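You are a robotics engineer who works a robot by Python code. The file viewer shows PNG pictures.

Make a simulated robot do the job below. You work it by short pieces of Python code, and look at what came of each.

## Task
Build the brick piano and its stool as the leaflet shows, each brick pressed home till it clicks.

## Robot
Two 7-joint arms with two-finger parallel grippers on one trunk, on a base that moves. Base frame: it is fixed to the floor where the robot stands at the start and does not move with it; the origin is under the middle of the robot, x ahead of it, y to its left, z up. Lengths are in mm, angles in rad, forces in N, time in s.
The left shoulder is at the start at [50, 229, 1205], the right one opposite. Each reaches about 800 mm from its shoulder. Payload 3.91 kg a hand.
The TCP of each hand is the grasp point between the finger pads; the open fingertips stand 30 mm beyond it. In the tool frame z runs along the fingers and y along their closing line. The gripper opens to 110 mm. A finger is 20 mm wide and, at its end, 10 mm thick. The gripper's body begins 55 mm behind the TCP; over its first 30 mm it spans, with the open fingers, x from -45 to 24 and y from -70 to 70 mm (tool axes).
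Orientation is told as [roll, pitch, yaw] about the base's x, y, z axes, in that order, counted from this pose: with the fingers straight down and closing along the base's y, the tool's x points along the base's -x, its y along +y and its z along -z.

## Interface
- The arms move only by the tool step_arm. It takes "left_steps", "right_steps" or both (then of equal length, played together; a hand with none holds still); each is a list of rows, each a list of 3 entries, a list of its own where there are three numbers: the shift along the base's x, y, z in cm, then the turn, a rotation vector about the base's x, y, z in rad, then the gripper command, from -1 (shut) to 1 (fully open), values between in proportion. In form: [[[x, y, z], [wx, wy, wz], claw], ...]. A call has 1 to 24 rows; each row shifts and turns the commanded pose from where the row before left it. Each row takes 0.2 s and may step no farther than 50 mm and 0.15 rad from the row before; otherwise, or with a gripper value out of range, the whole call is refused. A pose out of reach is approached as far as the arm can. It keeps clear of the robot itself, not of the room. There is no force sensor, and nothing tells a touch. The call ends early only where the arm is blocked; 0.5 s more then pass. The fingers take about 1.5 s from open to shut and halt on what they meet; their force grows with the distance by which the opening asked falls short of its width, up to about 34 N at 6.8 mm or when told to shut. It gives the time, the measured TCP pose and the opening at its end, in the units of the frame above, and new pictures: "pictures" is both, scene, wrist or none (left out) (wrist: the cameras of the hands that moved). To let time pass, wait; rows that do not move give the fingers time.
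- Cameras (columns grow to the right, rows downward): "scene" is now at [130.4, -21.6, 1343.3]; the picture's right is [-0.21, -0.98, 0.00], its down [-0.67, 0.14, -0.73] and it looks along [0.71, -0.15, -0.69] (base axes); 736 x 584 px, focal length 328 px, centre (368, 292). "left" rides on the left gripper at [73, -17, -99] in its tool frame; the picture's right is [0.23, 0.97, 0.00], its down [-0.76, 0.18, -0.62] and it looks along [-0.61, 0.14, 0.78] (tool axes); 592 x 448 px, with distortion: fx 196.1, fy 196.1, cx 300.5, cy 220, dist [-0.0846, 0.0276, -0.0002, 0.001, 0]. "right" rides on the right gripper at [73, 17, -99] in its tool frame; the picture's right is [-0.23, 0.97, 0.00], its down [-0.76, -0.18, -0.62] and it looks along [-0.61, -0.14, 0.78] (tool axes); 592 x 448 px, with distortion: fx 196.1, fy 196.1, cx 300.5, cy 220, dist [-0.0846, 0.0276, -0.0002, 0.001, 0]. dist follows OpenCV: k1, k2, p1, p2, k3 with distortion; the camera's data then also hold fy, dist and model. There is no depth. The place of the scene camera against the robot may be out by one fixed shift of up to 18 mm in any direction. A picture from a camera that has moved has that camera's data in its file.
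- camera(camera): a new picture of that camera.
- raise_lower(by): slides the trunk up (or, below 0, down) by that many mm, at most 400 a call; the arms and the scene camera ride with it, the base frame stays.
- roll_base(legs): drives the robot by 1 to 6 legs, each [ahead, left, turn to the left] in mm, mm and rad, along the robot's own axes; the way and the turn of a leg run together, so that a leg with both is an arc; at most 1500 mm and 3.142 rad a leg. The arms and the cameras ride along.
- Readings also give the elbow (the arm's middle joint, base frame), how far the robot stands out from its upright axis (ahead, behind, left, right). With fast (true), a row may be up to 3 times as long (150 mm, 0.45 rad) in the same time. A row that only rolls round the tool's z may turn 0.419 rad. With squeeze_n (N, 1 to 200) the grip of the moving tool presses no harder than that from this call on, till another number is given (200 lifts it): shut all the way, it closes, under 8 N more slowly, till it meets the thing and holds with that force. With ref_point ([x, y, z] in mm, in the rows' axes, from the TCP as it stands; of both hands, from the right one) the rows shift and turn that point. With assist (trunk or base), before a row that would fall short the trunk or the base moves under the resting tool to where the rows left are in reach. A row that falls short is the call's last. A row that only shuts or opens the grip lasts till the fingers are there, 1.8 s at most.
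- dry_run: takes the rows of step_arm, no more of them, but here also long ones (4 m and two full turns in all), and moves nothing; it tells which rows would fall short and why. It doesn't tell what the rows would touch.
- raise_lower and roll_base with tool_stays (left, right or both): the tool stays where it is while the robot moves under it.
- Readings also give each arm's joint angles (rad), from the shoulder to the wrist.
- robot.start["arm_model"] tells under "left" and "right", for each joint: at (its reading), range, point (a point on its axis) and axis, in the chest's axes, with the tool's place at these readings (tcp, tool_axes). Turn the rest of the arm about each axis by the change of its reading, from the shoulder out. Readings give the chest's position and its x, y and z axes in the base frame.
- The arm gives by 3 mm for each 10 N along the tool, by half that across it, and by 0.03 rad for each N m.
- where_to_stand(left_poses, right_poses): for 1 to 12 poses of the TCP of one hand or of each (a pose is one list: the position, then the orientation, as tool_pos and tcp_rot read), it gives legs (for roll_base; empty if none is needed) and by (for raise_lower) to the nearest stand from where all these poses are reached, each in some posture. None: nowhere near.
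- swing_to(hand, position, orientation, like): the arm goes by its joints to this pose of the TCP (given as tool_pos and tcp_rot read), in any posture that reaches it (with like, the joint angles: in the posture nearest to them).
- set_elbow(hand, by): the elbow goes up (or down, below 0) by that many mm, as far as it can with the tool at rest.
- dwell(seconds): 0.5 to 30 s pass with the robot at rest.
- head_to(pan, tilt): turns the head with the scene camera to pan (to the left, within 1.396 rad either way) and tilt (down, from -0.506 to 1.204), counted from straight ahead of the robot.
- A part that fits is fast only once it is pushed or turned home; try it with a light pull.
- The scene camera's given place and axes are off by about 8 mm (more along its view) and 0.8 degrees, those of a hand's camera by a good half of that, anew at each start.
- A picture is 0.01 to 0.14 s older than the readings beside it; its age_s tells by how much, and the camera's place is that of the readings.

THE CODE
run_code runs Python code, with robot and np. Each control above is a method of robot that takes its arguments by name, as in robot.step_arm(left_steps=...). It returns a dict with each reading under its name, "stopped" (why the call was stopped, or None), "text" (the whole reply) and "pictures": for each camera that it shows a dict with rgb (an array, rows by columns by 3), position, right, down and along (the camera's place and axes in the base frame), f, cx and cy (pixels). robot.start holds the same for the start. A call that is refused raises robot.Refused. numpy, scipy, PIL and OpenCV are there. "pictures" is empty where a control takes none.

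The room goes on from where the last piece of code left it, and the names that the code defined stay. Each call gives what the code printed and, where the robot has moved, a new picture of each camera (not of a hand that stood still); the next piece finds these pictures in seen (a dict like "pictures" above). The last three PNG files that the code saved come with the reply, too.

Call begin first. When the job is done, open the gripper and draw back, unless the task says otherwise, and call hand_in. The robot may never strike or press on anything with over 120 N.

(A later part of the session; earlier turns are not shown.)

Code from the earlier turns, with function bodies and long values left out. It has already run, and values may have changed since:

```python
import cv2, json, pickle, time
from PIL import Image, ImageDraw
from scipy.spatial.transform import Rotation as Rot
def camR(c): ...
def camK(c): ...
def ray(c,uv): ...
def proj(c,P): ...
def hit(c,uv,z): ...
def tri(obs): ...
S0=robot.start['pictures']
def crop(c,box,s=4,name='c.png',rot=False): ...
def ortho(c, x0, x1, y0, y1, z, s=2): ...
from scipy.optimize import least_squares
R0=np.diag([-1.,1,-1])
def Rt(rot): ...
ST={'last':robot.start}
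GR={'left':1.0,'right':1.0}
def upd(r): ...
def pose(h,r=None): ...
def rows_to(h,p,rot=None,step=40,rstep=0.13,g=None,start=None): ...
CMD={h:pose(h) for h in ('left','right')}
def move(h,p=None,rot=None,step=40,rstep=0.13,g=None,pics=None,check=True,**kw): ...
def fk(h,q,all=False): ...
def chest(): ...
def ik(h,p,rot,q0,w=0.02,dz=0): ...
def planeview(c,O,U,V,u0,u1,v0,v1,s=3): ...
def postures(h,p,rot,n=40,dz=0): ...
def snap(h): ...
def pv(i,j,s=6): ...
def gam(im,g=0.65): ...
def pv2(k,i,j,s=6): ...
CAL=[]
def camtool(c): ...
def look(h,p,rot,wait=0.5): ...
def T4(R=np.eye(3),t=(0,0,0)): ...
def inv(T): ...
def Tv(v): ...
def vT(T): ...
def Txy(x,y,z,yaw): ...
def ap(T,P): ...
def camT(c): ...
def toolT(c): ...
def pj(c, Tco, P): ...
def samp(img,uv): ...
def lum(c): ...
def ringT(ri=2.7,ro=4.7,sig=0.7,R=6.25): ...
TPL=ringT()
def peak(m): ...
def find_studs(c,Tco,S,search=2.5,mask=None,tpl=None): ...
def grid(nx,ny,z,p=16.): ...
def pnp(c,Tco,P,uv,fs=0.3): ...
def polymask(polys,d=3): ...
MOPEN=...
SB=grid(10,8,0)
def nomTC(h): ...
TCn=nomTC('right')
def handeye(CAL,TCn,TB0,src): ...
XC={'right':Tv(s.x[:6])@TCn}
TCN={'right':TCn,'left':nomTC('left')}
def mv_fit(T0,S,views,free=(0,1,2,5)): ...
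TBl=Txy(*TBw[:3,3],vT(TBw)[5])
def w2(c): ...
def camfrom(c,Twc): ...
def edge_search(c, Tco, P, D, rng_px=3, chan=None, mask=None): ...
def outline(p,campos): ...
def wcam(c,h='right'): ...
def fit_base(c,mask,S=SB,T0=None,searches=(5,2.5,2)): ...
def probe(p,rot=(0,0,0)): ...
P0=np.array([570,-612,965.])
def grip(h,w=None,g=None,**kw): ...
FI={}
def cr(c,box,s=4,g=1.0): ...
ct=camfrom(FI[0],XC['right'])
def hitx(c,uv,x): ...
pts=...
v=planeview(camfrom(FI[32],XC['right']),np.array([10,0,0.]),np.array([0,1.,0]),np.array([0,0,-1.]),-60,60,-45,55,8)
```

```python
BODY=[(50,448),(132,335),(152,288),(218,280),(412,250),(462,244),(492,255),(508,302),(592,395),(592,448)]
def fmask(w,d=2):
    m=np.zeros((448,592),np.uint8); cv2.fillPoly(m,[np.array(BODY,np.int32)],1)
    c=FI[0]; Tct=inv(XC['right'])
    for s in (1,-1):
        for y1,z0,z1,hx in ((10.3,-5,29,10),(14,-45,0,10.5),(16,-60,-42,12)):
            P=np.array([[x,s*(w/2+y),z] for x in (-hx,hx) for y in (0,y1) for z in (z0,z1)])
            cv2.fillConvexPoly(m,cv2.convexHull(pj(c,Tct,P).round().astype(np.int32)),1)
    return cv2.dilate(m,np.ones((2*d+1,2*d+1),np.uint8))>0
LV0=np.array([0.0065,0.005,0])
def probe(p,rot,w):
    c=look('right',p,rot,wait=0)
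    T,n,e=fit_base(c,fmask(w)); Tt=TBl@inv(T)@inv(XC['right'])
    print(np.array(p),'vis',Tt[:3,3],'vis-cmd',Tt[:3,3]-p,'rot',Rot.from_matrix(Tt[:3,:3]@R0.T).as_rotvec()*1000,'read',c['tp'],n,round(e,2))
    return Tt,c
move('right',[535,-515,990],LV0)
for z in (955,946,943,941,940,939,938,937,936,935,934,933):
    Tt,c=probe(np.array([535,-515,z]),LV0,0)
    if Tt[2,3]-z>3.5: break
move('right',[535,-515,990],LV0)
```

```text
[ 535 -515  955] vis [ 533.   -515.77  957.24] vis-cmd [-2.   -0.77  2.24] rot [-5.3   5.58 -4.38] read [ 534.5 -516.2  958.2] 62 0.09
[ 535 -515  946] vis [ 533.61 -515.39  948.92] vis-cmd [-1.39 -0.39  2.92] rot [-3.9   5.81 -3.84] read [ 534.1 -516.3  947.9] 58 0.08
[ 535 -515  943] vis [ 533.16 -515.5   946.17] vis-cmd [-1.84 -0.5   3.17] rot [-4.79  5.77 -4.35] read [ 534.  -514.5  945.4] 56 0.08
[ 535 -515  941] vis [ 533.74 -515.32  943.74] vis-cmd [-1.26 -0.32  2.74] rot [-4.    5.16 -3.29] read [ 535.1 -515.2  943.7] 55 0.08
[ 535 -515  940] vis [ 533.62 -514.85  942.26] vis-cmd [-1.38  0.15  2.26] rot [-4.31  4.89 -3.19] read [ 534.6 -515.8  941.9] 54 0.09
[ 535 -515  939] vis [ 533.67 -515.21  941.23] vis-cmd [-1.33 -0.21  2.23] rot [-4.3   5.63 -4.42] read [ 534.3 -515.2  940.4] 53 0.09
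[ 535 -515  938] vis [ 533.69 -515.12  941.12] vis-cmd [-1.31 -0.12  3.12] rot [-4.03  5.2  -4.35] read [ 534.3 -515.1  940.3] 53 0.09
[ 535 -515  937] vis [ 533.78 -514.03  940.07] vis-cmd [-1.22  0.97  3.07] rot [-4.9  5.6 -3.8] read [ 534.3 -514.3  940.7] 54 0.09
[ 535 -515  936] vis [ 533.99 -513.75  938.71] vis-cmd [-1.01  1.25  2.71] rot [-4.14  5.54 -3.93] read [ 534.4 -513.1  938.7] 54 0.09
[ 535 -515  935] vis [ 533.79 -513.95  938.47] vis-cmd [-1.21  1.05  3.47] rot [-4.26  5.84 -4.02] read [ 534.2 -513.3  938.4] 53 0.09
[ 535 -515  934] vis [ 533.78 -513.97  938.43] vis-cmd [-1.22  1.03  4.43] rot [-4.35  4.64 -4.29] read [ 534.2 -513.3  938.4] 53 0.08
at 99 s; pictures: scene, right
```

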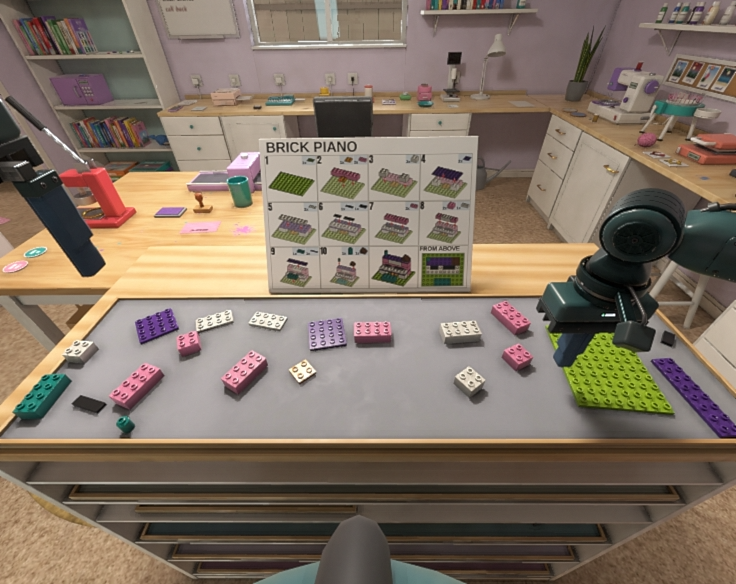

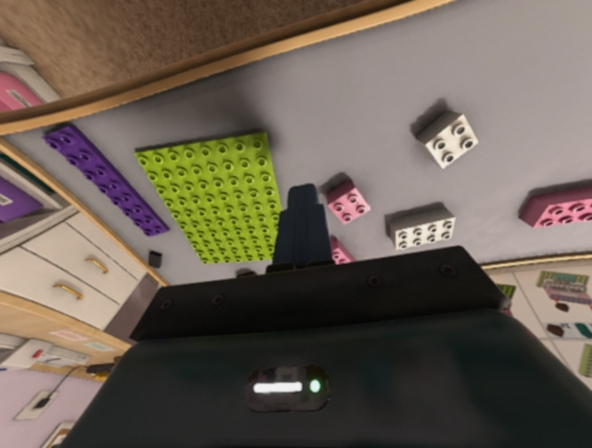

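```python
# correct my bookkeeping of the commanded pose (it was seeded from a noisy reading)
p,rr=CMD['right']; CMD['right']=(p+[-1.1,0,0.2], rr*Rot.from_euler('xyz',[0.005,-0.3,0.002]).inv()*Rot.from_euler('xyz',[0,-0.3,0]))
ZM=908.4; HS=4.5; BH=19.2; PH=6.4
def mk(nx,ny,h,studs=True,kind='box'):
    S=grid(nx,ny,h+HS) if studs else np.zeros((0,3))
    return dict(nx=nx,ny=ny,h=h,hx=8*nx-0.15,hy=8*ny-0.15,S=S,kind=kind)
PT={'base':mk(10,8,PH)}
for n in ('pinkA','pinkB','pinkC','pinkD','white24','teal24'): PT[n]=mk(4,2,BH)
for n in ('white22a','white22b','pink22a','pink22b'): PT[n]=mk(2,2,BH)
for n in ('purpleA','purpleB'): PT[n]=mk(4,4,PH)
for n in ('wplateA','wplateB'): PT[n]=mk(4,2,PH)
PT['orange']=mk(2,2,PH); PT['purple28']=mk(8,2,PH); PT['black13']=mk(3,1,PH,False); PT['black12']=mk(2,1,PH,False)
PT['cyl']=mk(1,1,BH,kind='cyl'); PT['brown']=mk(2,2,BH,kind='slope'); PT['brown']['S']=np.array([[8,-8,BH+HS],[8,8,BH+HS]])
# assembly frame A = base plate's bottom centre; columns run to -x, rows to -y
def slot(n,c,r,z):
    p=PT[n]; return Txy((5-c-p['nx']/2)*16,(4-r-p['ny']/2)*16,PH+z,0)
Z1=BH; Z2=BH+PH
TG={'base':np.eye(4),'pinkD':slot('pinkD',1,5,0),'pinkC':slot('pinkC',5,5,0),'orange':slot('orange',4,3,0),
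 'white22b':slot('white22b',1,3,0),'white22a':slot('white22a',7,3,0),'purpleB':slot('purpleB',1,3,Z1),'purpleA':slot('purpleA',5,3,Z1),
 'wplateB':slot('wplateB',1,3,Z2),'wplateA':slot('wplateA',5,3,Z2),'black12':slot('black12',2,4,Z2+PH),'black13':slot('black13',5,4,Z2+PH),
 'pinkA':slot('pinkA',1,5,Z2),'pinkB':slot('pinkB',5,5,Z2),'pink22b':slot('pink22b',1,5,Z2+BH),'white24':slot('white24',3,5,Z2+BH),'pink22a':slot('pink22a',7,5,Z2+BH),
 'teal24':slot('teal24',3,0,0),'purple28':slot('purple28',1,5,Z2+2*BH),'cyl':slot('cyl',1,6,Z2+2*BH+PH),'brown':slot('brown',7,5,Z2+2*BH+PH)}
PLACED=['base']
TA=TBl@Txy(0,0,-(PH+HS),0); TA[2,3]=ZM
px=dict(white22a=(166,313),teal24=(153,351),black13=(202,353),cyl=(249,357),pinkB=(240,329),pink22a=(268,293),purpleA=(226,287),wplateA=(279,275),wplateB=(328,270),pinkA=(331,305),orange=(378,300),purpleB=(384,271),pinkC=(422,263),white24=(491,253),white22b=(511,284),pinkD=(523,238),pink22b=(539,264),brown=(568,229),black12=(635,241),purple28=(663,272))
yw=dict(teal24=2,black13=78,pinkB=-20,pinkA=-30,pinkC=90,pinkD=26,wplateA=-63,wplateB=77,black12=-44,white24=-85,pink22b=26,purple28=4,white22b=35,orange=45,purpleB=8,purpleA=35,pink22a=20,white22a=0,cyl=0,brown=100)
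LOC={}
for n,uv in px.items():
    p=hit(S0['scene'],uv,ZM+PT[n]['h']-3)[0]; LOC[n]=Txy(p[0],p[1],ZM,np.radians(yw[n])); print(n,p)

def boxes(objs,studs=False):
    out=[]
    for T,p in objs:
        lo=[[-p['hx'],-p['hy'],0]]; hi=[[p['hx'],p['hy'],p['h']]]
        if studs:
            for s in p['S']: lo.append(s-[4.9,4.9,HS]); hi.append(s+[4.9,4.9,0])
        out.append((T,np.array(lo),np.array(hi)))
    return out
def occl(cam,P,bx,eps=0.35):
    occ=np.zeros(len(P),bool)
    for T,lo,hi in bx:
        Ti=inv(T); o=ap(Ti,P); d=ap(Ti,cam)-o; L=np.linalg.norm(d,axis=1,keepdims=True); d=d/L; d[np.abs(d)<1e-9]=1e-9
        t1=(lo[None]-o[:,None])/d[:,None]; t2=(hi[None]-o[:,None])/d[:,None]
        tn=np.minimum(t1,t2).max(2); tf=np.maximum(t1,t2).min(2)
        occ|=((tf>np.maximum(tn,0)+eps)&(tn<L)).any(1)
    return occ
def part_edges(p,cam,step=3.0,inset=2.0):
    # visible edge samples (part frame); cam in part frame. kinds: 0 top,1 vertical,2 bottom
    hx,hy,h=p['hx'],p['hy'],p['h']; P=[];D=[];K=[]
    def seg(a,b,k):
        a=np.array(a,float);b=np.array(b,float);L=np.linalg.norm(b-a); d=(b-a)/L
        for t in np.linspace(inset,L-inset,max(1,int((L-2*inset)/step)+1)): P.append(a+d*t);D.append(d);K.append(k)
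    if p['kind']=='cyl':
        r=hx; a0=np.arctan2(cam[1],cam[0]); da=np.arccos(min(1,r/np.hypot(cam[0],cam[1])))
        for a in np.arange(0,2*np.pi,0.35):
            P.append([r*np.cos(a),r*np.sin(a),h]);D.append([-np.sin(a),np.cos(a),0]);K.append(0)
        for a in np.arange(a0-da+0.2,a0+da-0.1,0.3):
            P.append([r*np.cos(a),r*np.sin(a),0]);D.append([-np.sin(a),np.cos(a),0]);K.append(2)
        for a in (a0-da,a0+da): seg([r*np.cos(a),r*np.sin(a),0],[r*np.cos(a),r*np.sin(a),h],1)
        return np.array(P),np.array(D),np.array(K)
    C=[(hx,hy),(-hx,hy),(-hx,-hy),(hx,-hy)]; vis=[cam[1]>hy+4,cam[0]<-hx-4,cam[1]<-hy-4,cam[0]>hx+4]
    if p['kind']=='slope':
        lip=p.get('lip',3.4)
        seg([hx,hy,h],[hx,-hy,h],0); seg([0,hy,h],[0,-hy,h],0); seg([-hx,hy,lip],[-hx,-hy,lip],0)
        for s in (1,-1):
            seg([hx,s*hy,h],[0,s*hy,h],0); seg([0,s*hy,h],[-hx,s*hy,lip],0)
        for i in range(4):
            if vis[i]: seg(C[i]+(0,),C[(i+1)%4]+(0,),2)
            if i in (0,3) and (vis[i] or vis[i-1]): seg(C[i]+(0,),C[i]+(h,),1)
        return np.array(P),np.array(D),np.array(K)
    for i in range(4):
        seg(C[i]+(h,),C[(i+1)%4]+(h,),0)
        if vis[i]: seg(C[i]+(0,),C[(i+1)%4]+(0,),2)
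        if (vis[i] or vis[i-1]) and h>8: seg(C[i]+(0,),C[i]+(h,),1)
    return np.array(P),np.array(D),np.array(K)
def overlay(c,items,box=None,s=5,g=0.8,rot=True):
    # items: (Tcam<-part, part, colour)
    if box is None:
        uv=np.vstack([pj(c,T,[[x*p['hx'],y*p['hy'],z] for x in(-1,1) for y in(-1,1) for z in (0,p['h']+HS)]) for T,p,_ in items[:1]])
        m=uv.mean(0); box=(int(m[0]-70),int(m[1]-60),int(m[0]+70),int(m[1]+60))
    im=cr(c,box,s,g).copy(); tr=lambda uv:((uv+0.5-np.array(box[:2]))*s-0.5)
    cam=np.zeros(3); bx=boxes([(T,p) for T,p,_ in items if p['kind']=='box'])
    for T,p,col in items:
        if col is None: continue
        P,D,K=part_edges(p,inv(T)[:3,3],1.5,0.2)
        a=np.arange(0,6.28,0.4)
        if len(p['S']): P=np.vstack([P]+[q+np.c_[4.7*np.cos(a),4.7*np.sin(a),0*a] for q in p['S']])
        Pc=ap(T,P); ok=~occl(cam,Pc,bx)&(Pc[:,2]>20)
        for u in tr(pj(c,T,P[ok])):
            if 0<=u[0]<im.shape[1] and 0<=u[1]<im.shape[0]: cv2.circle(im,tuple((u*8).round().astype(int)),7,col,-1,cv2.LINE_AA,3)
    return im[::-1,::-1] if rot else im
def save(ims,name='a.png',cols=2):
    if not isinstance(ims,list): ims=[ims]
    H=max(i.shape[0] for i in ims); W=max(i.shape[1] for i in ims); cols=min(cols,len(ims)); rows=-(-len(ims)//cols)
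    o=np.zeros((H*rows,W*cols,3),np.uint8)
    for k,i in enumerate(ims): o[k//cols*H:k//cols*H+i.shape[0],k%cols*W:k%cols*W+i.shape[1]]=i
    Image.fromarray(o).save(name)
def coarse(c,Tcw,n,T0,mask,win=22,dyaw=25):
    p=PT[n]; S=p['S']; R=win+np.linalg.norm(S[:,:2],axis=1).max()+8; res=0.5
    g=np.arange(-R,R+1e-6,res); X,Y=np.meshgrid(g,g); P=np.stack([X+T0[0,3],Y+T0[1,3],0*X+T0[2,3]+p['h']+HS],-1)
    uv=pj(c,Tcw,P).reshape(X.shape+(2,)); im=samp(lum(c),uv)
    m=cv2.filter2D(im,-1,np.ascontiguousarray(TPL[1::2,1::2])*4); m=np.clip(m,-0.1,0.35)
    m[samp(mask.astype(np.float32),uv)>0.3]=0
    best=(-1e9,); y0=vT(T0)[5]; k=int(win/res); c0=len(g)//2
    for yaw in y0+np.radians(np.arange(-dyaw,dyaw+0.1,1.0)):
        q=np.round(ap(Txy(0,0,0,yaw),S)[:,:2]/res).astype(int)
        acc=sum(m[c0+j-k:c0+j+k+1,c0+i-k:c0+i+k+1] for i,j in q); a=np.unravel_index(acc.argmax(),acc.shape)
        if acc[a]>best[0]: best=(acc[a],Txy(T0[0,3]+g[c0-k+a[1]],T0[1,3]+g[c0-k+a[0]],T0[2,3],yaw))
    return best[1],best[0]/len(S)
def measure(c,T,p,mask,others=(),rngs=(2.5,2),kinds=(0,1,2),gmin=6):
    cam=inv(T)[:3,3]; ob=[(inv(T)@To,po) for To,po in others]
    S=p['S']; 
    if len(S) and ob:
        ring=np.array([[5.5,0,0],[-5.5,0,0],[0,5.5,0],[0,-5.5,0],[4,4,0],[-4,4,0],[4,-4,0],[-4,-4,0]])
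        S=S[~occl(cam,(S[:,None]+ring).reshape(-1,3),boxes(ob)).reshape(len(S),-1).any(1)]
    o=[a for a in find_studs(c,T,S,rngs[0],mask) if a[2]>0.04]
    sP=S[[a[0] for a in o]].reshape(-1,3); sU=np.array([a[1] for a in o]).reshape(-1,2)
    P,D,K=part_edges(p,cam)
    bx=boxes(ob,True)
    own=boxes([(np.eye(4),p)],True)[0]
    if len(own[1])>1: bx.append((own[0],own[1][1:],own[2][1:]))
    v=~occl(cam,P,bx,0.05)&np.isin(K,kinds); P,D,K=P[v],D[v],K[v]
    if len(P):
        uv,nn,g,ok=edge_search(c,T,P,D,rngs[1],None,mask); ok&=g>gmin
        return sP,sU,P[ok],uv[ok],nn[ok],K[ok]
    return sP,sU,np.zeros((0,3)),np.zeros((0,2)),np.zeros((0,2)),np.zeros(0)
def fit_part(c,T0,p,mask,sig,others=(),ws=1/0.2,we=1/0.5,its=((3,3),(2,2),(2,1.5)),kinds=(0,1,2),gmin=6):
    # sig: prior sigmas about T0, in the part's frame
    sig=np.array(sig,float); x=np.zeros(6)
    for rg in its:
        sP,sU,eP,eU,eN,eK=measure(c,T0@Tv(x),p,mask,others,rg,kinds,gmin)
        def f(v):
            T=T0@Tv(v); return np.r_[((pj(c,T,sP)-sU)*ws).ravel(),((pj(c,T,eP)-eU)*eN).sum(1)*we,v/sig]
        rho=lambda z:np.array([np.where(np.arange(len(z))<len(z)-6,np.log1p(z/2)*2,z),np.where(np.arange(len(z))<len(z)-6,1/(1+z/2),1),np.where(np.arange(len(z))<len(z)-6,-0.5/(1+z/2)**2,0)])
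        s=least_squares(f,x,loss=rho,x_scale=[1,1,1,.02,.02,.02]); x=s.x
    T=T0@Tv(x); es=pj(c,T,sP)-sU; ee=((pj(c,T,eP)-eU)*eN).sum(1)
    return T,dict(ns=len(sP),es=round(float(np.sqrt((es**2).mean())),2) if len(sP) else 0,ne=len(eP),ee=round(float(np.median(abs(ee))),2) if len(eP) else 0)
def fmt(T): v=vT(T); return '[%.2f %.2f %.2f | %.0f %.0f %.0f]'%(*v[:3],*(v[3:]*1000))
ims=[]
for i in (0,5,10,11):
    c=CAL[i]; Tcw=c['Tco']@inv(TBl); n='pink22b' if i<10 else 'purple28'
    T0,sc=coarse(c,Tcw,n,LOC[n],MOPEN['right'])
    for ws,we in ((5,1e-3),(1e-3,2),(5,2)):
        T,inf=fit_part(c,Tcw@T0,PT[n],MOPEN['right'],[5,5,.05,.001,.001,.2],ws=ws,we=we); print(i,n,round(sc,2),fmt(inv(Tcw)@T),inf)
    ims.append(overlay(c,[(T,PT[n],(0,255,255))]))
save(ims)
```

```text
white22a [586.58 241.96 924.6 ]
teal24 [503.73 243.09 924.6 ]
black13 [494.54 173.25 911.8 ]
cyl [460.74  95.51 924.6 ]
pinkB [521.92 113.01 924.6 ]
pink22a [601.53  68.21 924.6 ]
purpleA [650.48 151.38 911.8 ]
wplateA [665.83  49.56 911.8 ]
wplateB [661.   -49.89 911.8 ]
pinkA [546.05 -42.37 924.6 ]
orange [ 553.48 -130.81  911.8 ]
purpleB [ 633.72 -162.48  911.8 ]
pinkC [ 627.53 -241.1   924.6 ]
white24 [ 629.64 -396.42  924.6 ]
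white22b [ 530.32 -386.71  924.6 ]
pinkD [ 666.76 -494.16  924.6 ]
pink22b [ 574.41 -474.81  924.6 ]
brown [ 678.63 -617.7   924.6 ]
black12 [ 618.37 -754.27  911.8 ]
purple28 [ 511.19 -722.68  911.8 ]
0 pink22b 0.35 [576.91 -478.30 908.40 | -0 0 462] {'ns': 4, 'es': 0.06, 'ne': 60, 'ee': 0.16}
0 pink22b 0.35 [577.08 -478.21 908.39 | 0 -0 457] {'ns': 4, 'es': 0.15, 'ne': 61, 'ee': 0.19}
0 pink22b 0.35 [577.00 -478.25 908.39 | -0 -0 459] {'ns': 4, 'es': 0.09, 'ne': 61, 'ee': 0.16}
5 pink22b 0.24 [577.21 -477.86 908.40 | -0 -0 462] {'ns': 4, 'es': 0.05, 'ne': 64, 'ee': 0.25}
5 pink22b 0.24 [577.09 -478.11 908.40 | 0 -0 459] {'ns': 4, 'es': 0.18, 'ne': 63, 'ee': 0.14}
5 pink22b 0.24 [577.14 -478.00 908.40 | 0 -0 460] {'ns': 4, 'es': 0.11, 'ne': 63, 'ee': 0.2}
10 purple28 0.11 [512.45 -716.65 908.41 | -0 -0 72] {'ns': 16, 'es': 0.15, 'ne': 109, 'ee': 0.43}
10 purple28 0.11 [511.31 -716.48 908.39 | -0 0 71] {'ns': 16, 'es': 0.67, 'ne': 114, 'ee': 0.4}
10 purple28 0.11 [512.30 -716.61 908.39 | -0 -0 72] {'ns': 16, 'es': 0.18, 'ne': 113, 'ee': 0.41}
11 purple28 0.07 [512.50 -717.04 908.40 | 0 -0 76] {'ns': 13, 'es': 0.22, 'ne': 71, 'ee': 0.18}
11 purple28 0.07 [511.54 -716.85 908.40 | 0 0 71] {'ns': 12, 'es': 0.52, 'ne': 71, 'ee': 0.17}
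11 purple28 0.07 [512.17 -716.91 908.39 | 0 0 72] {'ns': 13, 'es': 0.29, 'ne': 71, 'ee': 0.16}
at 99 s; pictures: a.png
```

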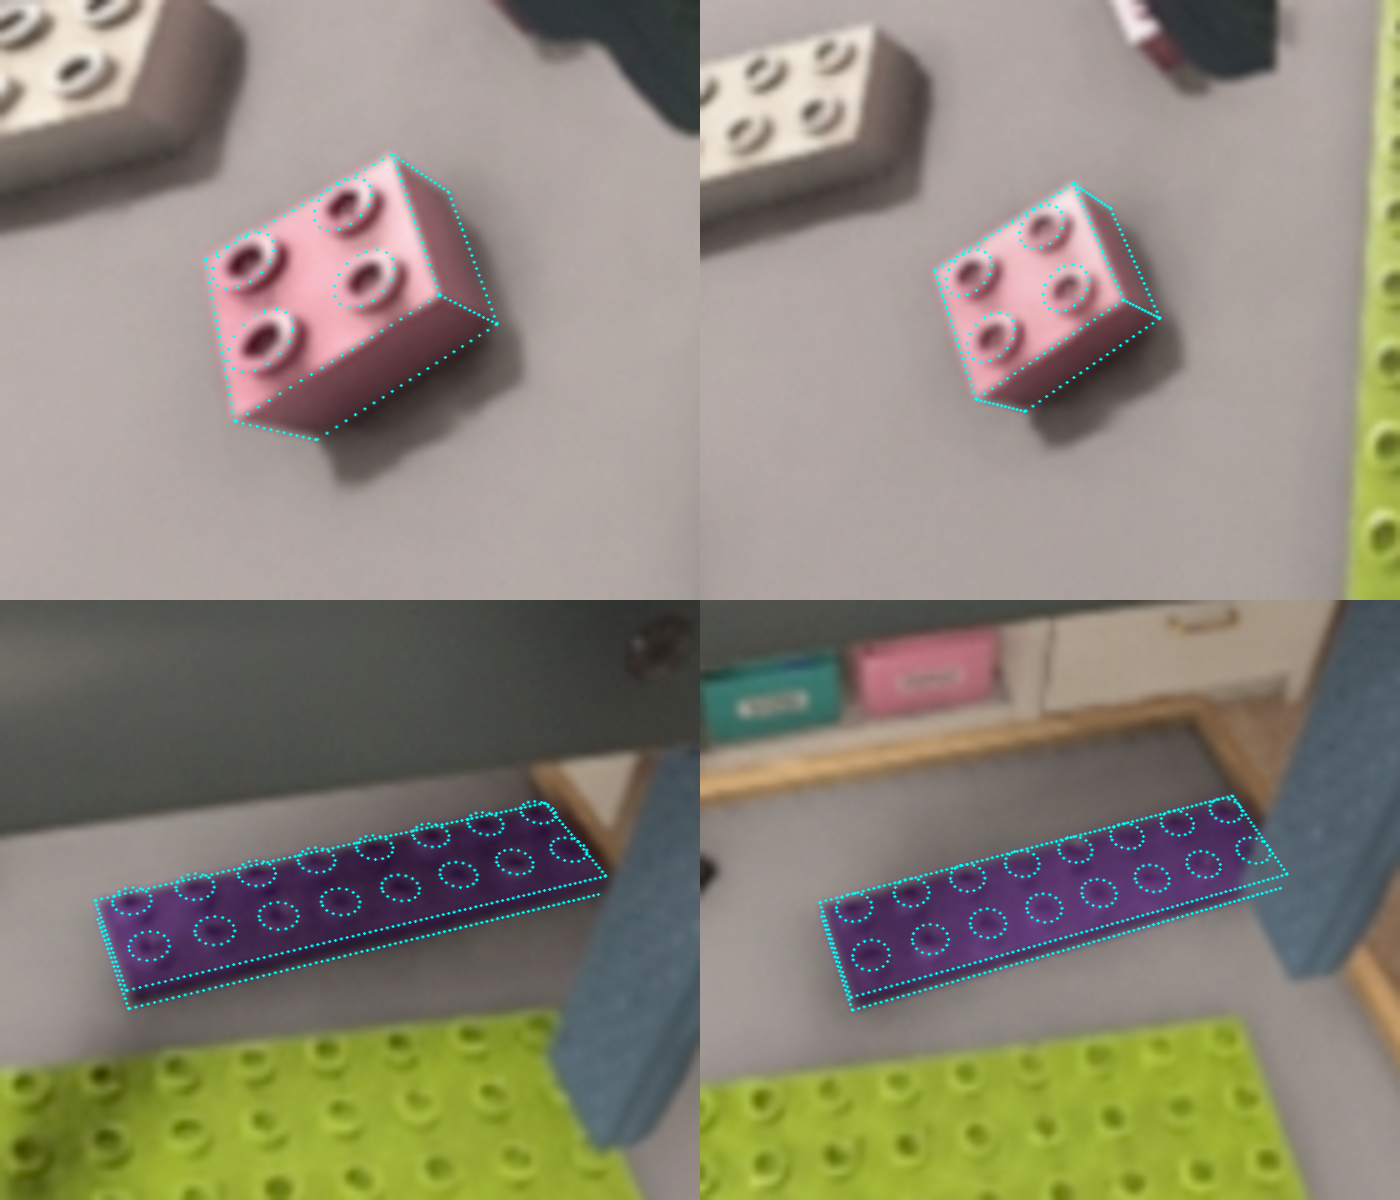

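```python
H='right'; Xtc=XC['right']
def width(): return ST['last']['right_gripper_width']
def shot():
    c=snap(H); c['w']=width(); c['mask']=fmask(c['w']); c['cmdT']=cmdT()
    Ta=toolT(c); Tb=wcam(c)@inv(Xtc)
    # blend of both readings for the tool pose
    Tb2=Tb.copy(); Tb2[:3,3]=0.5*(Tb[:3,3]+Ta[:3,3]); c['Tw']=Tb2; c['Tcw']=inv(Tb2@Xtc)
    return c
def cmdT(): p,r=CMD[H]; return T4(r.as_matrix()@R0,p)
def goT(T,**kw): return move(H,T[:3,3],Rot.from_matrix(T[:3,:3]@R0.T),**kw)
def rel(d,rv=(0,0,0),**kw):
    p,r=CMD[H]; return move(H,p+np.array(d,float),Rot.from_rotvec(rv)*r,**kw)
def yawof(T): return np.arctan2(T[1,0],T[0,0])
def graspT(tip,gy=0,dx=0,dy=0):
    # part<-tool ; tip = height of fingertips over the part's bottom ; gy = gripper yaw against the part
    return Txy(dx,dy,tip+30,gy)@T4(R0)
def setyaw(n,near):
    p=PT[n]; per=np.pi/2 if (p['nx']==p['ny'] and p['kind']!='slope') else np.pi
    y=yawof(LOC[n]); y+=per*np.round((near-y)/per); LOC[n]=Txy(*LOC[n][:3,3],y)
def loose(n): return [m for m in LOC if m!=n and m not in PLACED]
def locate(n,c,first=True,show=True,**kw):
    p=PT[n]; T0=LOC[n]; sc=0
    if first and len(p['S'])>=4: T0,sc=coarse(c,c['Tcw'],n,T0,c['mask'])
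    T,inf=fit_part(c,c['Tcw']@T0,p,c['mask'],[4,4,.6,.003,.003,.2],**kw)
    W=inv(c['Tcw'])@T; LOC[n]=Txy(W[0,3],W[1,3],ZM,yawof(W))
    if show: print(n,'at',fmt(W),'score %.2f'%sc,inf)
    return T
def hover(n,G,dz=35,w=None):
    T=LOC[n]@G; T[2,3]+=dz
    p,r=CMD[H]; zt=max(p[2],T[2,3],SAFE)
    if p[2]<zt-1 and np.linalg.norm(p[:2]-T[:2,3])>15: rel([0,0,zt-p[2]])
    U=T.copy(); U[2,3]=CMD[H][0][2]
    goT(U,g=None if w is None else w/55-1); goT(T,step=25)
SAFE=1000
n='pinkD'; G=graspT(7.5); setyaw(n,0)
grip(H,70)
hover(n,G,30)
c=shot(); T=locate(n,c)
save(overlay(c,[(T,PT[n],(0,255,255))],s=6))
```

```text
pinkD at [668.36 -495.51 908.80 | 0 1 429] score 0.22 {'ns': 8, 'es': 0.13, 'ne': 74, 'ee': 0.17}
at 103 s; pictures: scene, right, a.png
```

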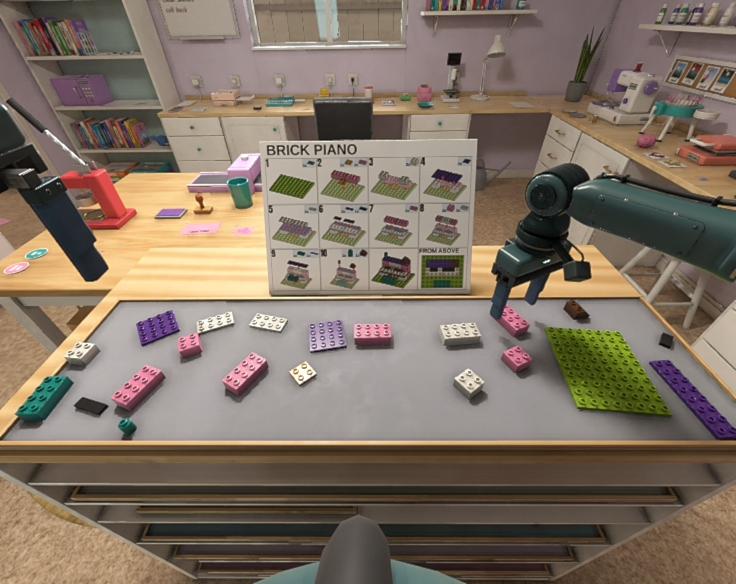

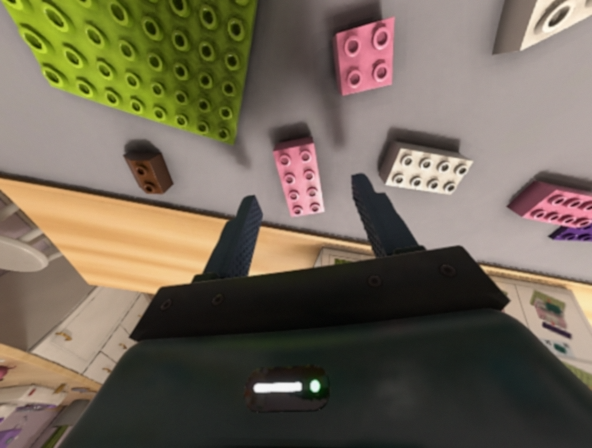

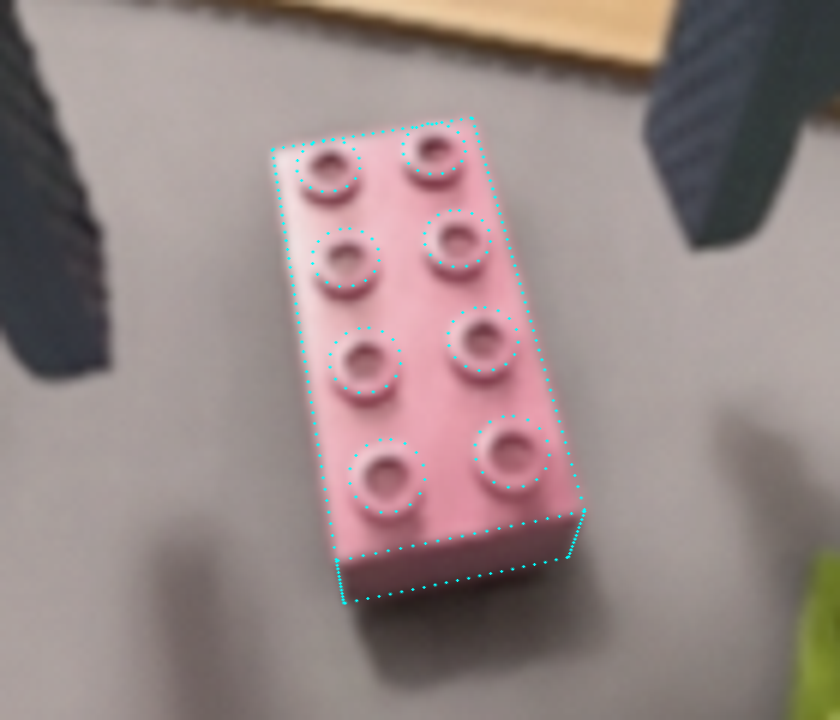

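```python
def corr(Tdes,Tmeas,rgain=(1,1,1)):
    d=Tdes[:3,3]-Tmeas[:3,3]; rv=Rot.from_matrix(Tdes[:3,:3]@Tmeas[:3,:3].T).as_rotvec()*np.array(rgain); return d,rv
HELD={}
def descend_on(n,G,w,c,T,dzs=(8,0),**kw):
    for dz in dzs:
        W=inv(c['Tcw'])@T; D=Txy(*W[:3,3],yawof(W))@G; D[2,3]+=dz
        d,rv=corr(D,c['Tw']); rel(d,rv,step=12,g=w/55-1)
        c=shot(); T=locate(n,c,False,False,**kw)
        E=inv(G)@inv(T)@inv(Xtc); P=inv(T)@inv(Xtc)
        print(' dz',dz,'tool in part',fmt(P@inv(T4(R0))),'read z %.1f'%c['Tw'][2,3])
    return c,T
def inhand(n,c,sig=(2,.5,1,.005,.03,.01),others=(),**kw):
    T,inf=fit_part(c,inv(Xtc)@HELD[n],PT[n],c['mask'],sig,others,**kw)
    return Xtc@T,inf
def close_lift(n,G,sq=200,lift=25,**kw):
    r=grip(H,g=-1,squeeze_n=sq); print('width',r['right_gripper_width'])
    rel([0,0,lift],step=8)
    HELD[n]=inv(G); c=shot(); Hh,inf=inhand(n,c,**kw); HELD[n]=Hh
    print('held: tool in part',fmt(inv(Hh)@inv(T4(R0))),inf,'width',width())
    return c
c,T=descend_on(n,G,48,c,T)
c=close_lift(n,G)
save(overlay(c,[(inv(Xtc)@HELD[n],PT[n],(0,255,255))],s=7))
```

```text
dz 8 tool in part [-0.17 0.08 45.81 | 1 -0 4] read z 953.1
 dz 0 tool in part [0.54 0.55 38.37 | -2 -1 -4] read z 946.7
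width 30.5
held: tool in part [0.38 0.36 38.36 | -3 -3 -3] {'ns': 6, 'es': 0.13, 'ne': 46, 'ee': 0.18} width 30.5
at 106 s; pictures: scene, right, a.png
```

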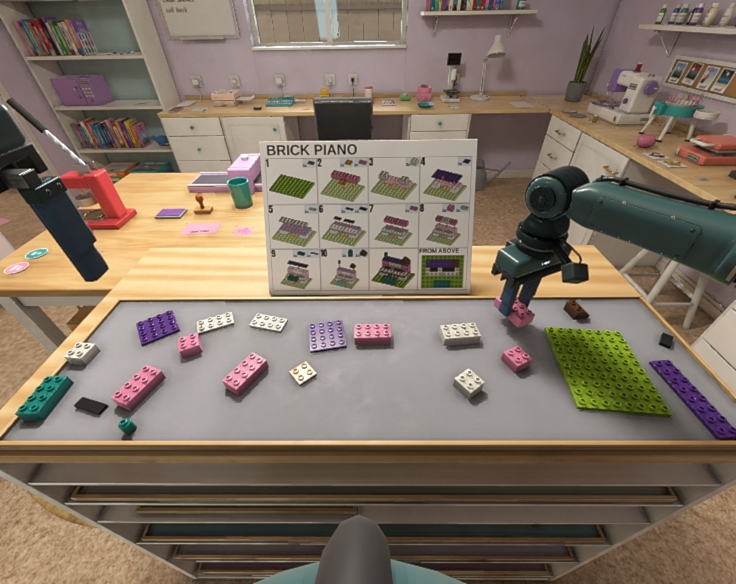

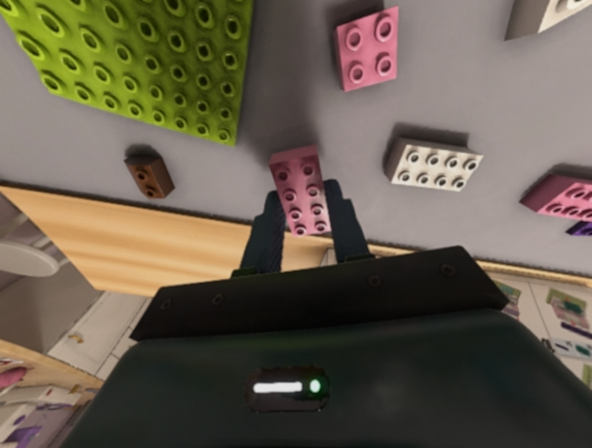

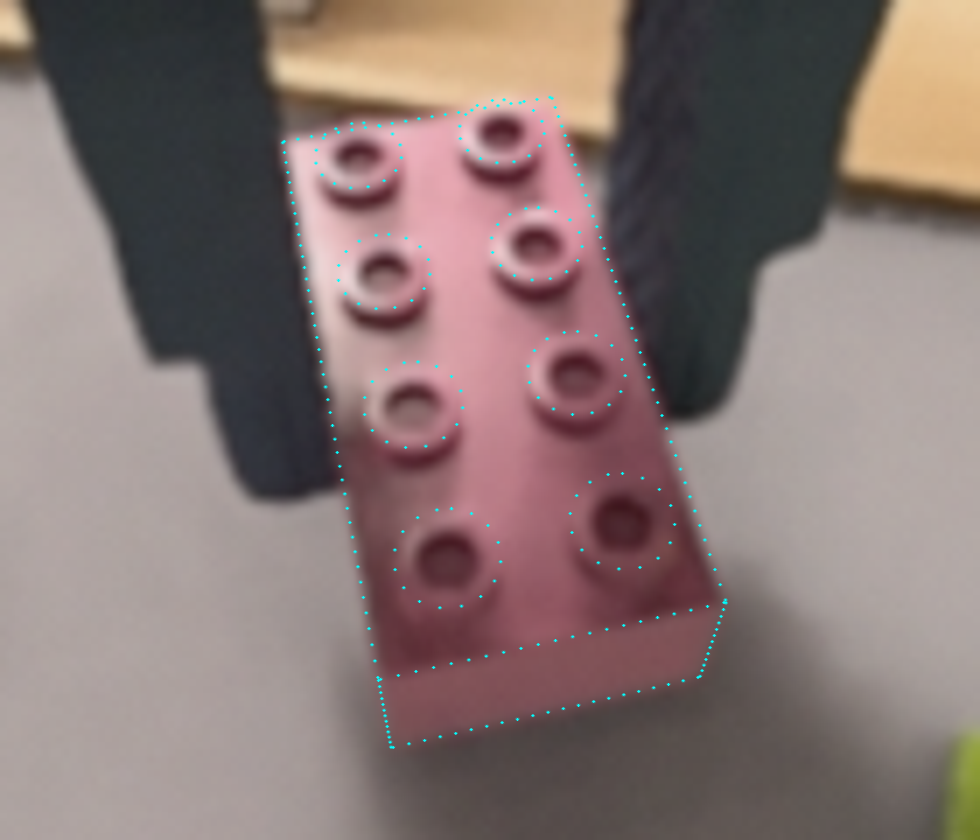

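```python
RING=np.array([[5.5,0,0],[-5.5,0,0],[0,5.5,0],[0,-5.5,0],[4,4,0],[-4,4,0],[4,-4,0],[-4,-4,0]])
def asm_objs(): return [(TG[m],PT[m]) for m in PLACED]
def fit_asm(c,held=None,searches=(5,2.5,2),extra=()):
    global TA
    T0=c['Tcw']@TA; T=T0; x=np.zeros(6)
    Sall=np.vstack([ap(TG[m],PT[m]['S']) for m in PLACED if len(PT[m]['S'])])
    for sr in searches:
        ob=asm_objs()+list(extra); bx=boxes(ob)
        if held: bx+=boxes([(inv(T)@inv(Xtc)@HELD[held],PT[held])],True)
        cam=inv(T)[:3,3]
        S=Sall[~occl(cam,(Sall[:,None]+RING).reshape(-1,3),bx).reshape(len(Sall),-1).any(1)]
        o=[a for a in find_studs(c,T,S,sr,c['mask']) if a[2]>0.03]; P=S[[a[0] for a in o]]; uv=np.array([a[1] for a in o])
        w=np.ones(len(P))
        for k in range(3):
            f=lambda v:np.r_[((pj(c,T0@Tv(v),P)-uv)*w[:,None]/0.25).ravel(),v/[20,20,1.5,.003,.003,.2]]
            x=least_squares(f,x,x_scale=[1,1,1,.01,.01,.01],method='lm').x; T=T0@Tv(x)
            e=np.linalg.norm(pj(c,T,P)-uv,axis=1); w=1/np.sqrt(1+(e/0.3)**2)
    W=inv(c['Tcw'])@T; inf=dict(n=len(P),e=round(float(np.median(e)),2),W=fmt(W))
    if len(P)>=12 and np.median(e)<0.3: TA=Txy(W[0,3],W[1,3],ZM,yawof(W))
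    else: print('!! weak assembly fit',inf)
    return T,inf
def state(n,refit=True,verbose=True,**kw):
    c=shot(); Ta,inf=fit_asm(c,n); i2=None
    if refit:
        Hh,i2=inhand(n,c,others=[(Ta@T,p) for T,p in asm_objs()],**kw)
    else: Hh=HELD[n]
    E=inv(TG[n])@inv(Ta)@inv(Xtc)@Hh
    c.update(Ta=Ta,Hh=Hh,E=E)
    if verbose: print('E',fmt(E),'| hand',fmt(inv(Hh)@inv(T4(R0))),'| lag %.1f'%(c['Tw'][2,3]-CMD[H][0][2]),'| asm',inf['n'],inf['e'],inf['W'],i2 and tuple(i2.values()))
    return c
def servo(n,c,goal,rg=(1,1,1),go=True,**kw):
    # move so that the held part gets pose `goal` against its target
    Wa=inv(c['Tcw'])@c['Ta']; D=Wa@TG[n]@Txy(*goal,0)@inv(c['Hh'])
    d,rv=corr(D,c['Tw'],rg)
    if go: rel(d,rv,step=8,**kw)
    return d,rv
def carry(n,dz=20,off=(0,0),zs=None):
    D=TA@TG[n]@Txy(off[0],off[1],dz,0)@inv(HELD[n])
    top=ZM+max(TG[m][2,3]+PT[m]['h'] for m in PLACED)+HS
    zt=max(zs or 0,top+25+inv(HELD[n])[2,3],ZM+24+25+inv(HELD[n])[2,3],D[2,3],CMD[H][0][2])
    rel([0,0,zt-CMD[H][0][2]],step=25)
    U=D.copy(); U[2,3]=zt; goT(U,step=35); goT(D,step=15)
def show(n,c,s=7,box=None,name='a.png'):
    it=[(inv(Xtc)@c['Hh'],PT[n],(0,255,255))]+[(c['Ta']@T,p,(255,255,0)) for T,p in asm_objs()]
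    im=overlay(c,it,box,s); 
    if name: save(im,name)
    return im
carry(n,16)
c=state(n); servo(n,c,(0,0,12.5)); c=state(n); show(n,c,s=8)
```

```text
E [1.37 0.94 18.03 | -3 -2 5] | hand [0.56 0.18 38.15 | -2 -4 -5] | lag 1.8 | asm 52 0.21 [566.75 -612.00 908.47 | 3 1 -105] (5, 0.2, 45, 0.21)
E [-0.87 0.63 12.83 | -2 0 -6] | hand [0.66 0.19 37.96 | -3 -6 -2] | lag 1.9 | asm 51 0.21 [567.42 -612.20 908.50 | 2 2 -107] (4, 0.21, 48, 0.19)
at 110 s; pictures: scene, right, a.png
```

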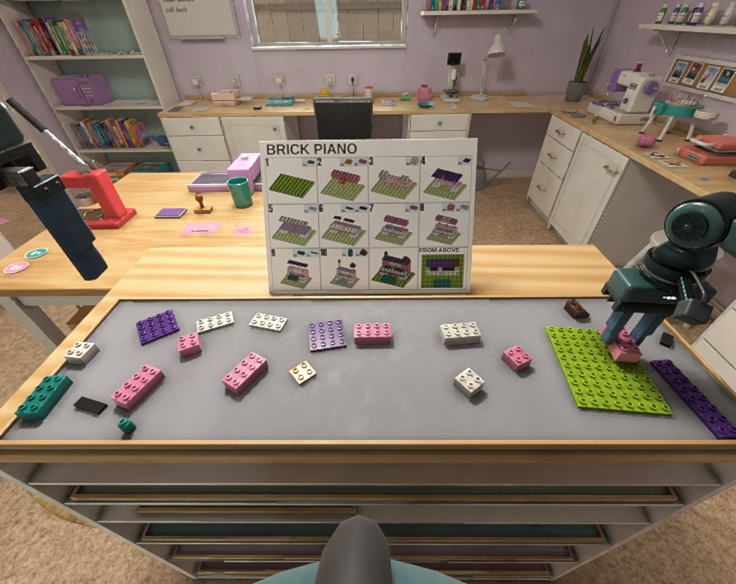

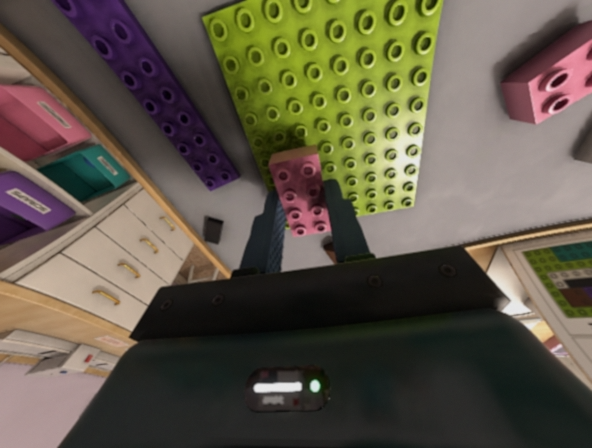

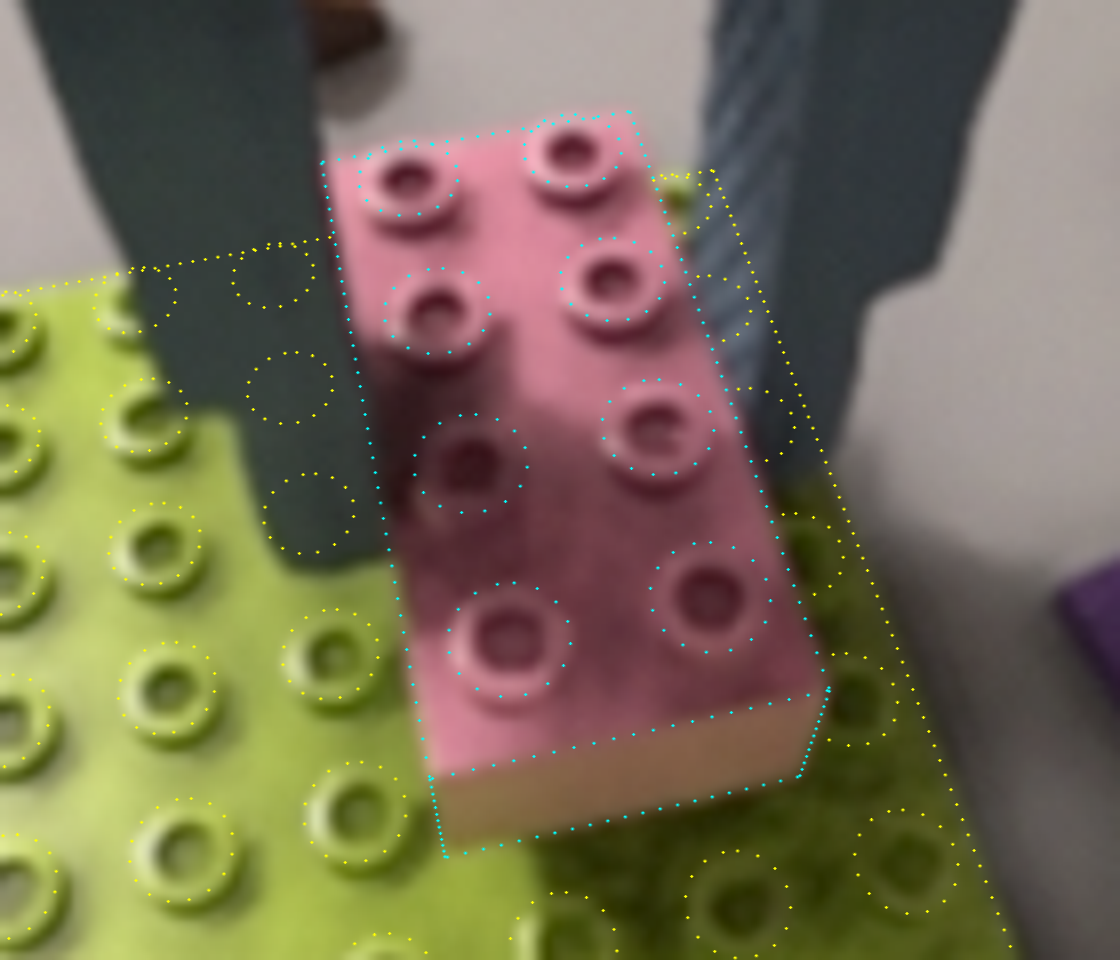

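```python
def bob(d,rv,up=4.):
    rel(np.array(d)+[0,0,up],rv,step=10); rel([0,0,-up],step=2.1)
def align(n,goal,tol=0.3,tyaw=0.006,nit=6,c=None,**kw):
    for i in range(nit):
        if c is None or i: c=state(n,**kw)
        v=vT(c['E']); e=v[:3]-goal
        if np.abs(e[:2]).max()<tol and abs(e[2])<0.9 and abs(v[5])<tyaw and np.abs(v[3:5]).max()<0.015: return c,True
        d,rv=servo(n,c,goal,go=False)
        if abs(v[5])<tyaw: rv[2]=0
        elif abs(v[5])<0.012: rv[2]*=0.6
        rv[:2]*=(np.abs(rv[:2])>0.007)
        g=1.0 if i<2 else 0.7
        bob(d*[g,g,1],rv)
    return state(n,**kw),False
c,ok=align(n,(0,0,6.5),c=c); print(ok)
if ok:
    for k in range(5):
        rel([0,0,-1.5]); c=state(n)
show(n,c,s=8)
```

```text
E [-0.35 -1.09 6.25 | -4 -3 -3] | hand [0.55 0.17 38.20 | 2 -4 -5] | lag 1.1 | asm 50 0.22 [566.49 -611.98 907.70 | 2 3 -105] (5, 0.2, 47, 0.14)
E [0.63 -0.21 6.27 | -4 -2 -4] | hand [0.63 0.15 38.05 | 1 -4 -4] | lag 1.9 | asm 49 0.22 [566.53 -612.44 908.86 | 2 2 -105] (5, 0.19, 45, 0.14)
E [-0.53 -0.62 6.76 | -4 -3 -4] | hand [0.63 0.15 38.11 | 1 -3 -4] | lag 2.6 | asm 50 0.23 [567.40 -612.30 909.26 | 2 3 -106] (5, 0.19, 46, 0.13)
E [-0.62 -0.25 6.26 | -5 -3 -5] | hand [0.66 0.14 38.01 | 1 -3 -3] | lag 1.4 | asm 50 0.21 [567.83 -612.38 908.44 | 3 2 -104] (5, 0.21, 47, 0.17)
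E [0.37 0.05 5.77 | -5 -2 -5] | hand [0.66 0.14 38.00 | 1 -4 -3] | lag 0.7 | asm 49 0.19 [567.36 -612.45 908.43 | 2 2 -105] (5, 0.2, 45, 0.16)
E [0.20 -0.16 6.35 | -5 -3 -5] | hand [0.68 0.14 37.98 | 1 -3 -3] | lag 0.6 | asm 49 0.22 [567.60 -611.56 908.49 | 3 2 -104] (5, 0.2, 45, 0.14)
False
at 118 s; pictures: scene, right, a.png
```

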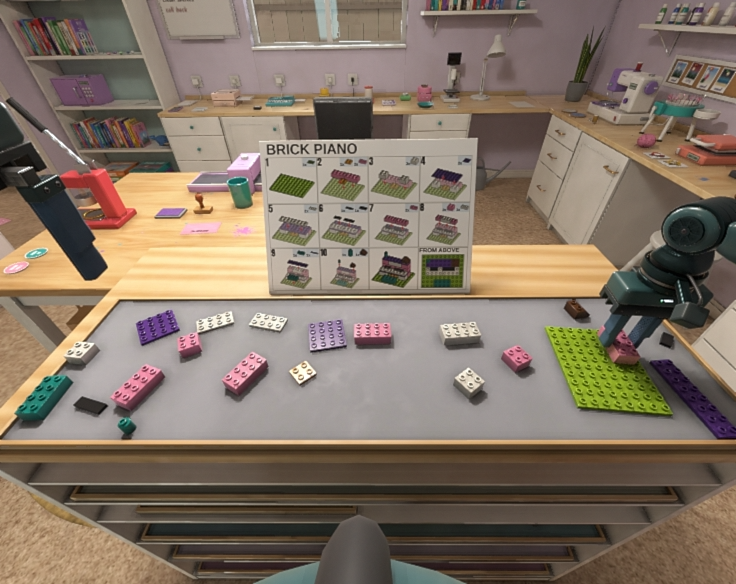

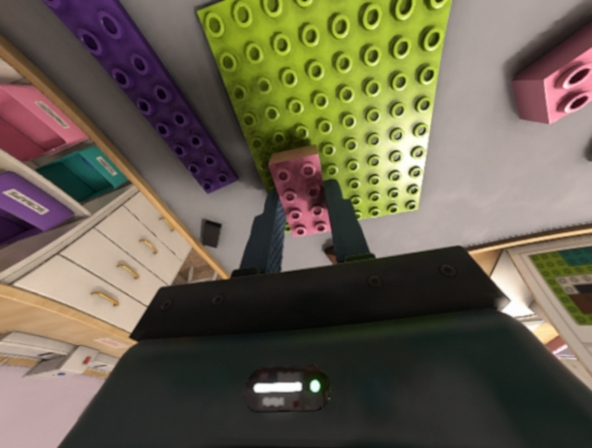

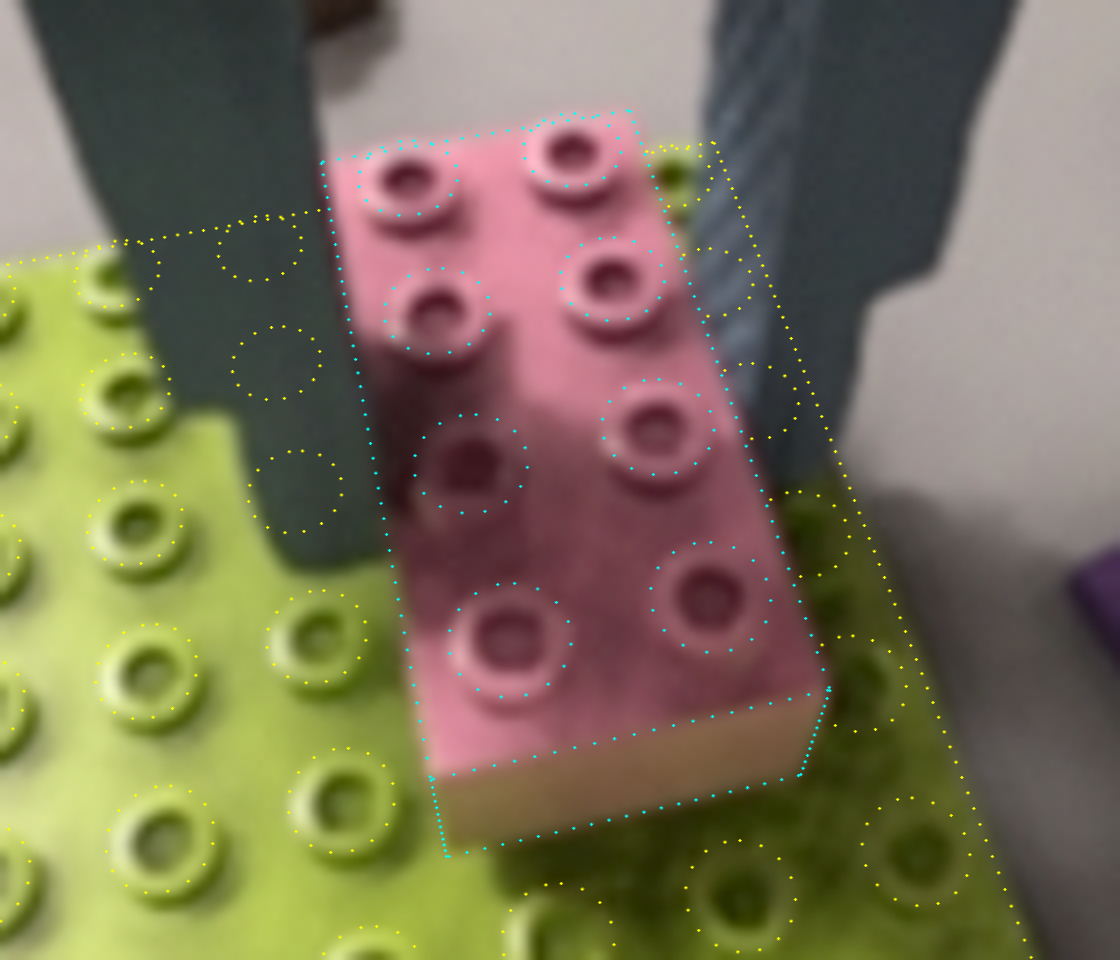

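```python
for k in range(7):
    rel([0,0,-1.5]); c=state(n)
show(n,c,s=8)
```

```text
E [0.09 -0.17 5.21 | -5 -2 -4] | hand [0.66 0.14 37.99 | 1 -4 -4] | lag 0.9 | asm 49 0.22 [567.31 -611.86 908.47 | 2 4 -105] (5, 0.19, 46, 0.21)
E [-0.14 -0.32 4.03 | -5 -3 -5] | hand [0.66 0.14 38.01 | 1 -3 -2] | lag 1.6 | asm 49 0.24 [567.23 -612.08 908.81 | 3 2 -106] (5, 0.2, 46, 0.15)
E [-0.21 -0.32 3.66 | -5 -5 0] | hand [0.67 0.13 38.03 | 1 -1 -3] | lag 2.8 | asm 50 0.22 [567.52 -611.97 908.86 | 3 2 -110] (5, 0.19, 47, 0.18)
E [-0.27 -0.32 3.65 | -6 -5 -0] | hand [0.67 0.14 38.01 | 1 -3 -3] | lag 4.0 | asm 50 0.23 [567.52 -612.02 908.54 | 2 2 -109] (5, 0.19, 47, 0.19)
E [-0.28 -0.32 3.48 | -6 -4 -0] | hand [0.67 0.14 37.98 | 1 -3 -3] | lag 5.4 | asm 49 0.25 [567.60 -611.96 908.61 | 2 3 -109] (5, 0.2, 47, 0.17)
E [-0.26 -0.30 3.43 | -7 -5 -1] | hand [0.68 0.14 37.99 | 1 -3 -3] | lag 6.5 | asm 49 0.24 [567.29 -612.18 908.26 | 2 2 -110] (5, 0.2, 46, 0.19)
E [-0.23 -0.32 3.30 | -7 -6 -1] | hand [0.64 0.15 38.05 | 2 -3 -3] | lag 7.9 | asm 49 0.24 [567.23 -612.15 908.25 | 2 3 -110] (5, 0.2, 47, 0.17)
at 121 s; pictures: scene, right, a.png
```

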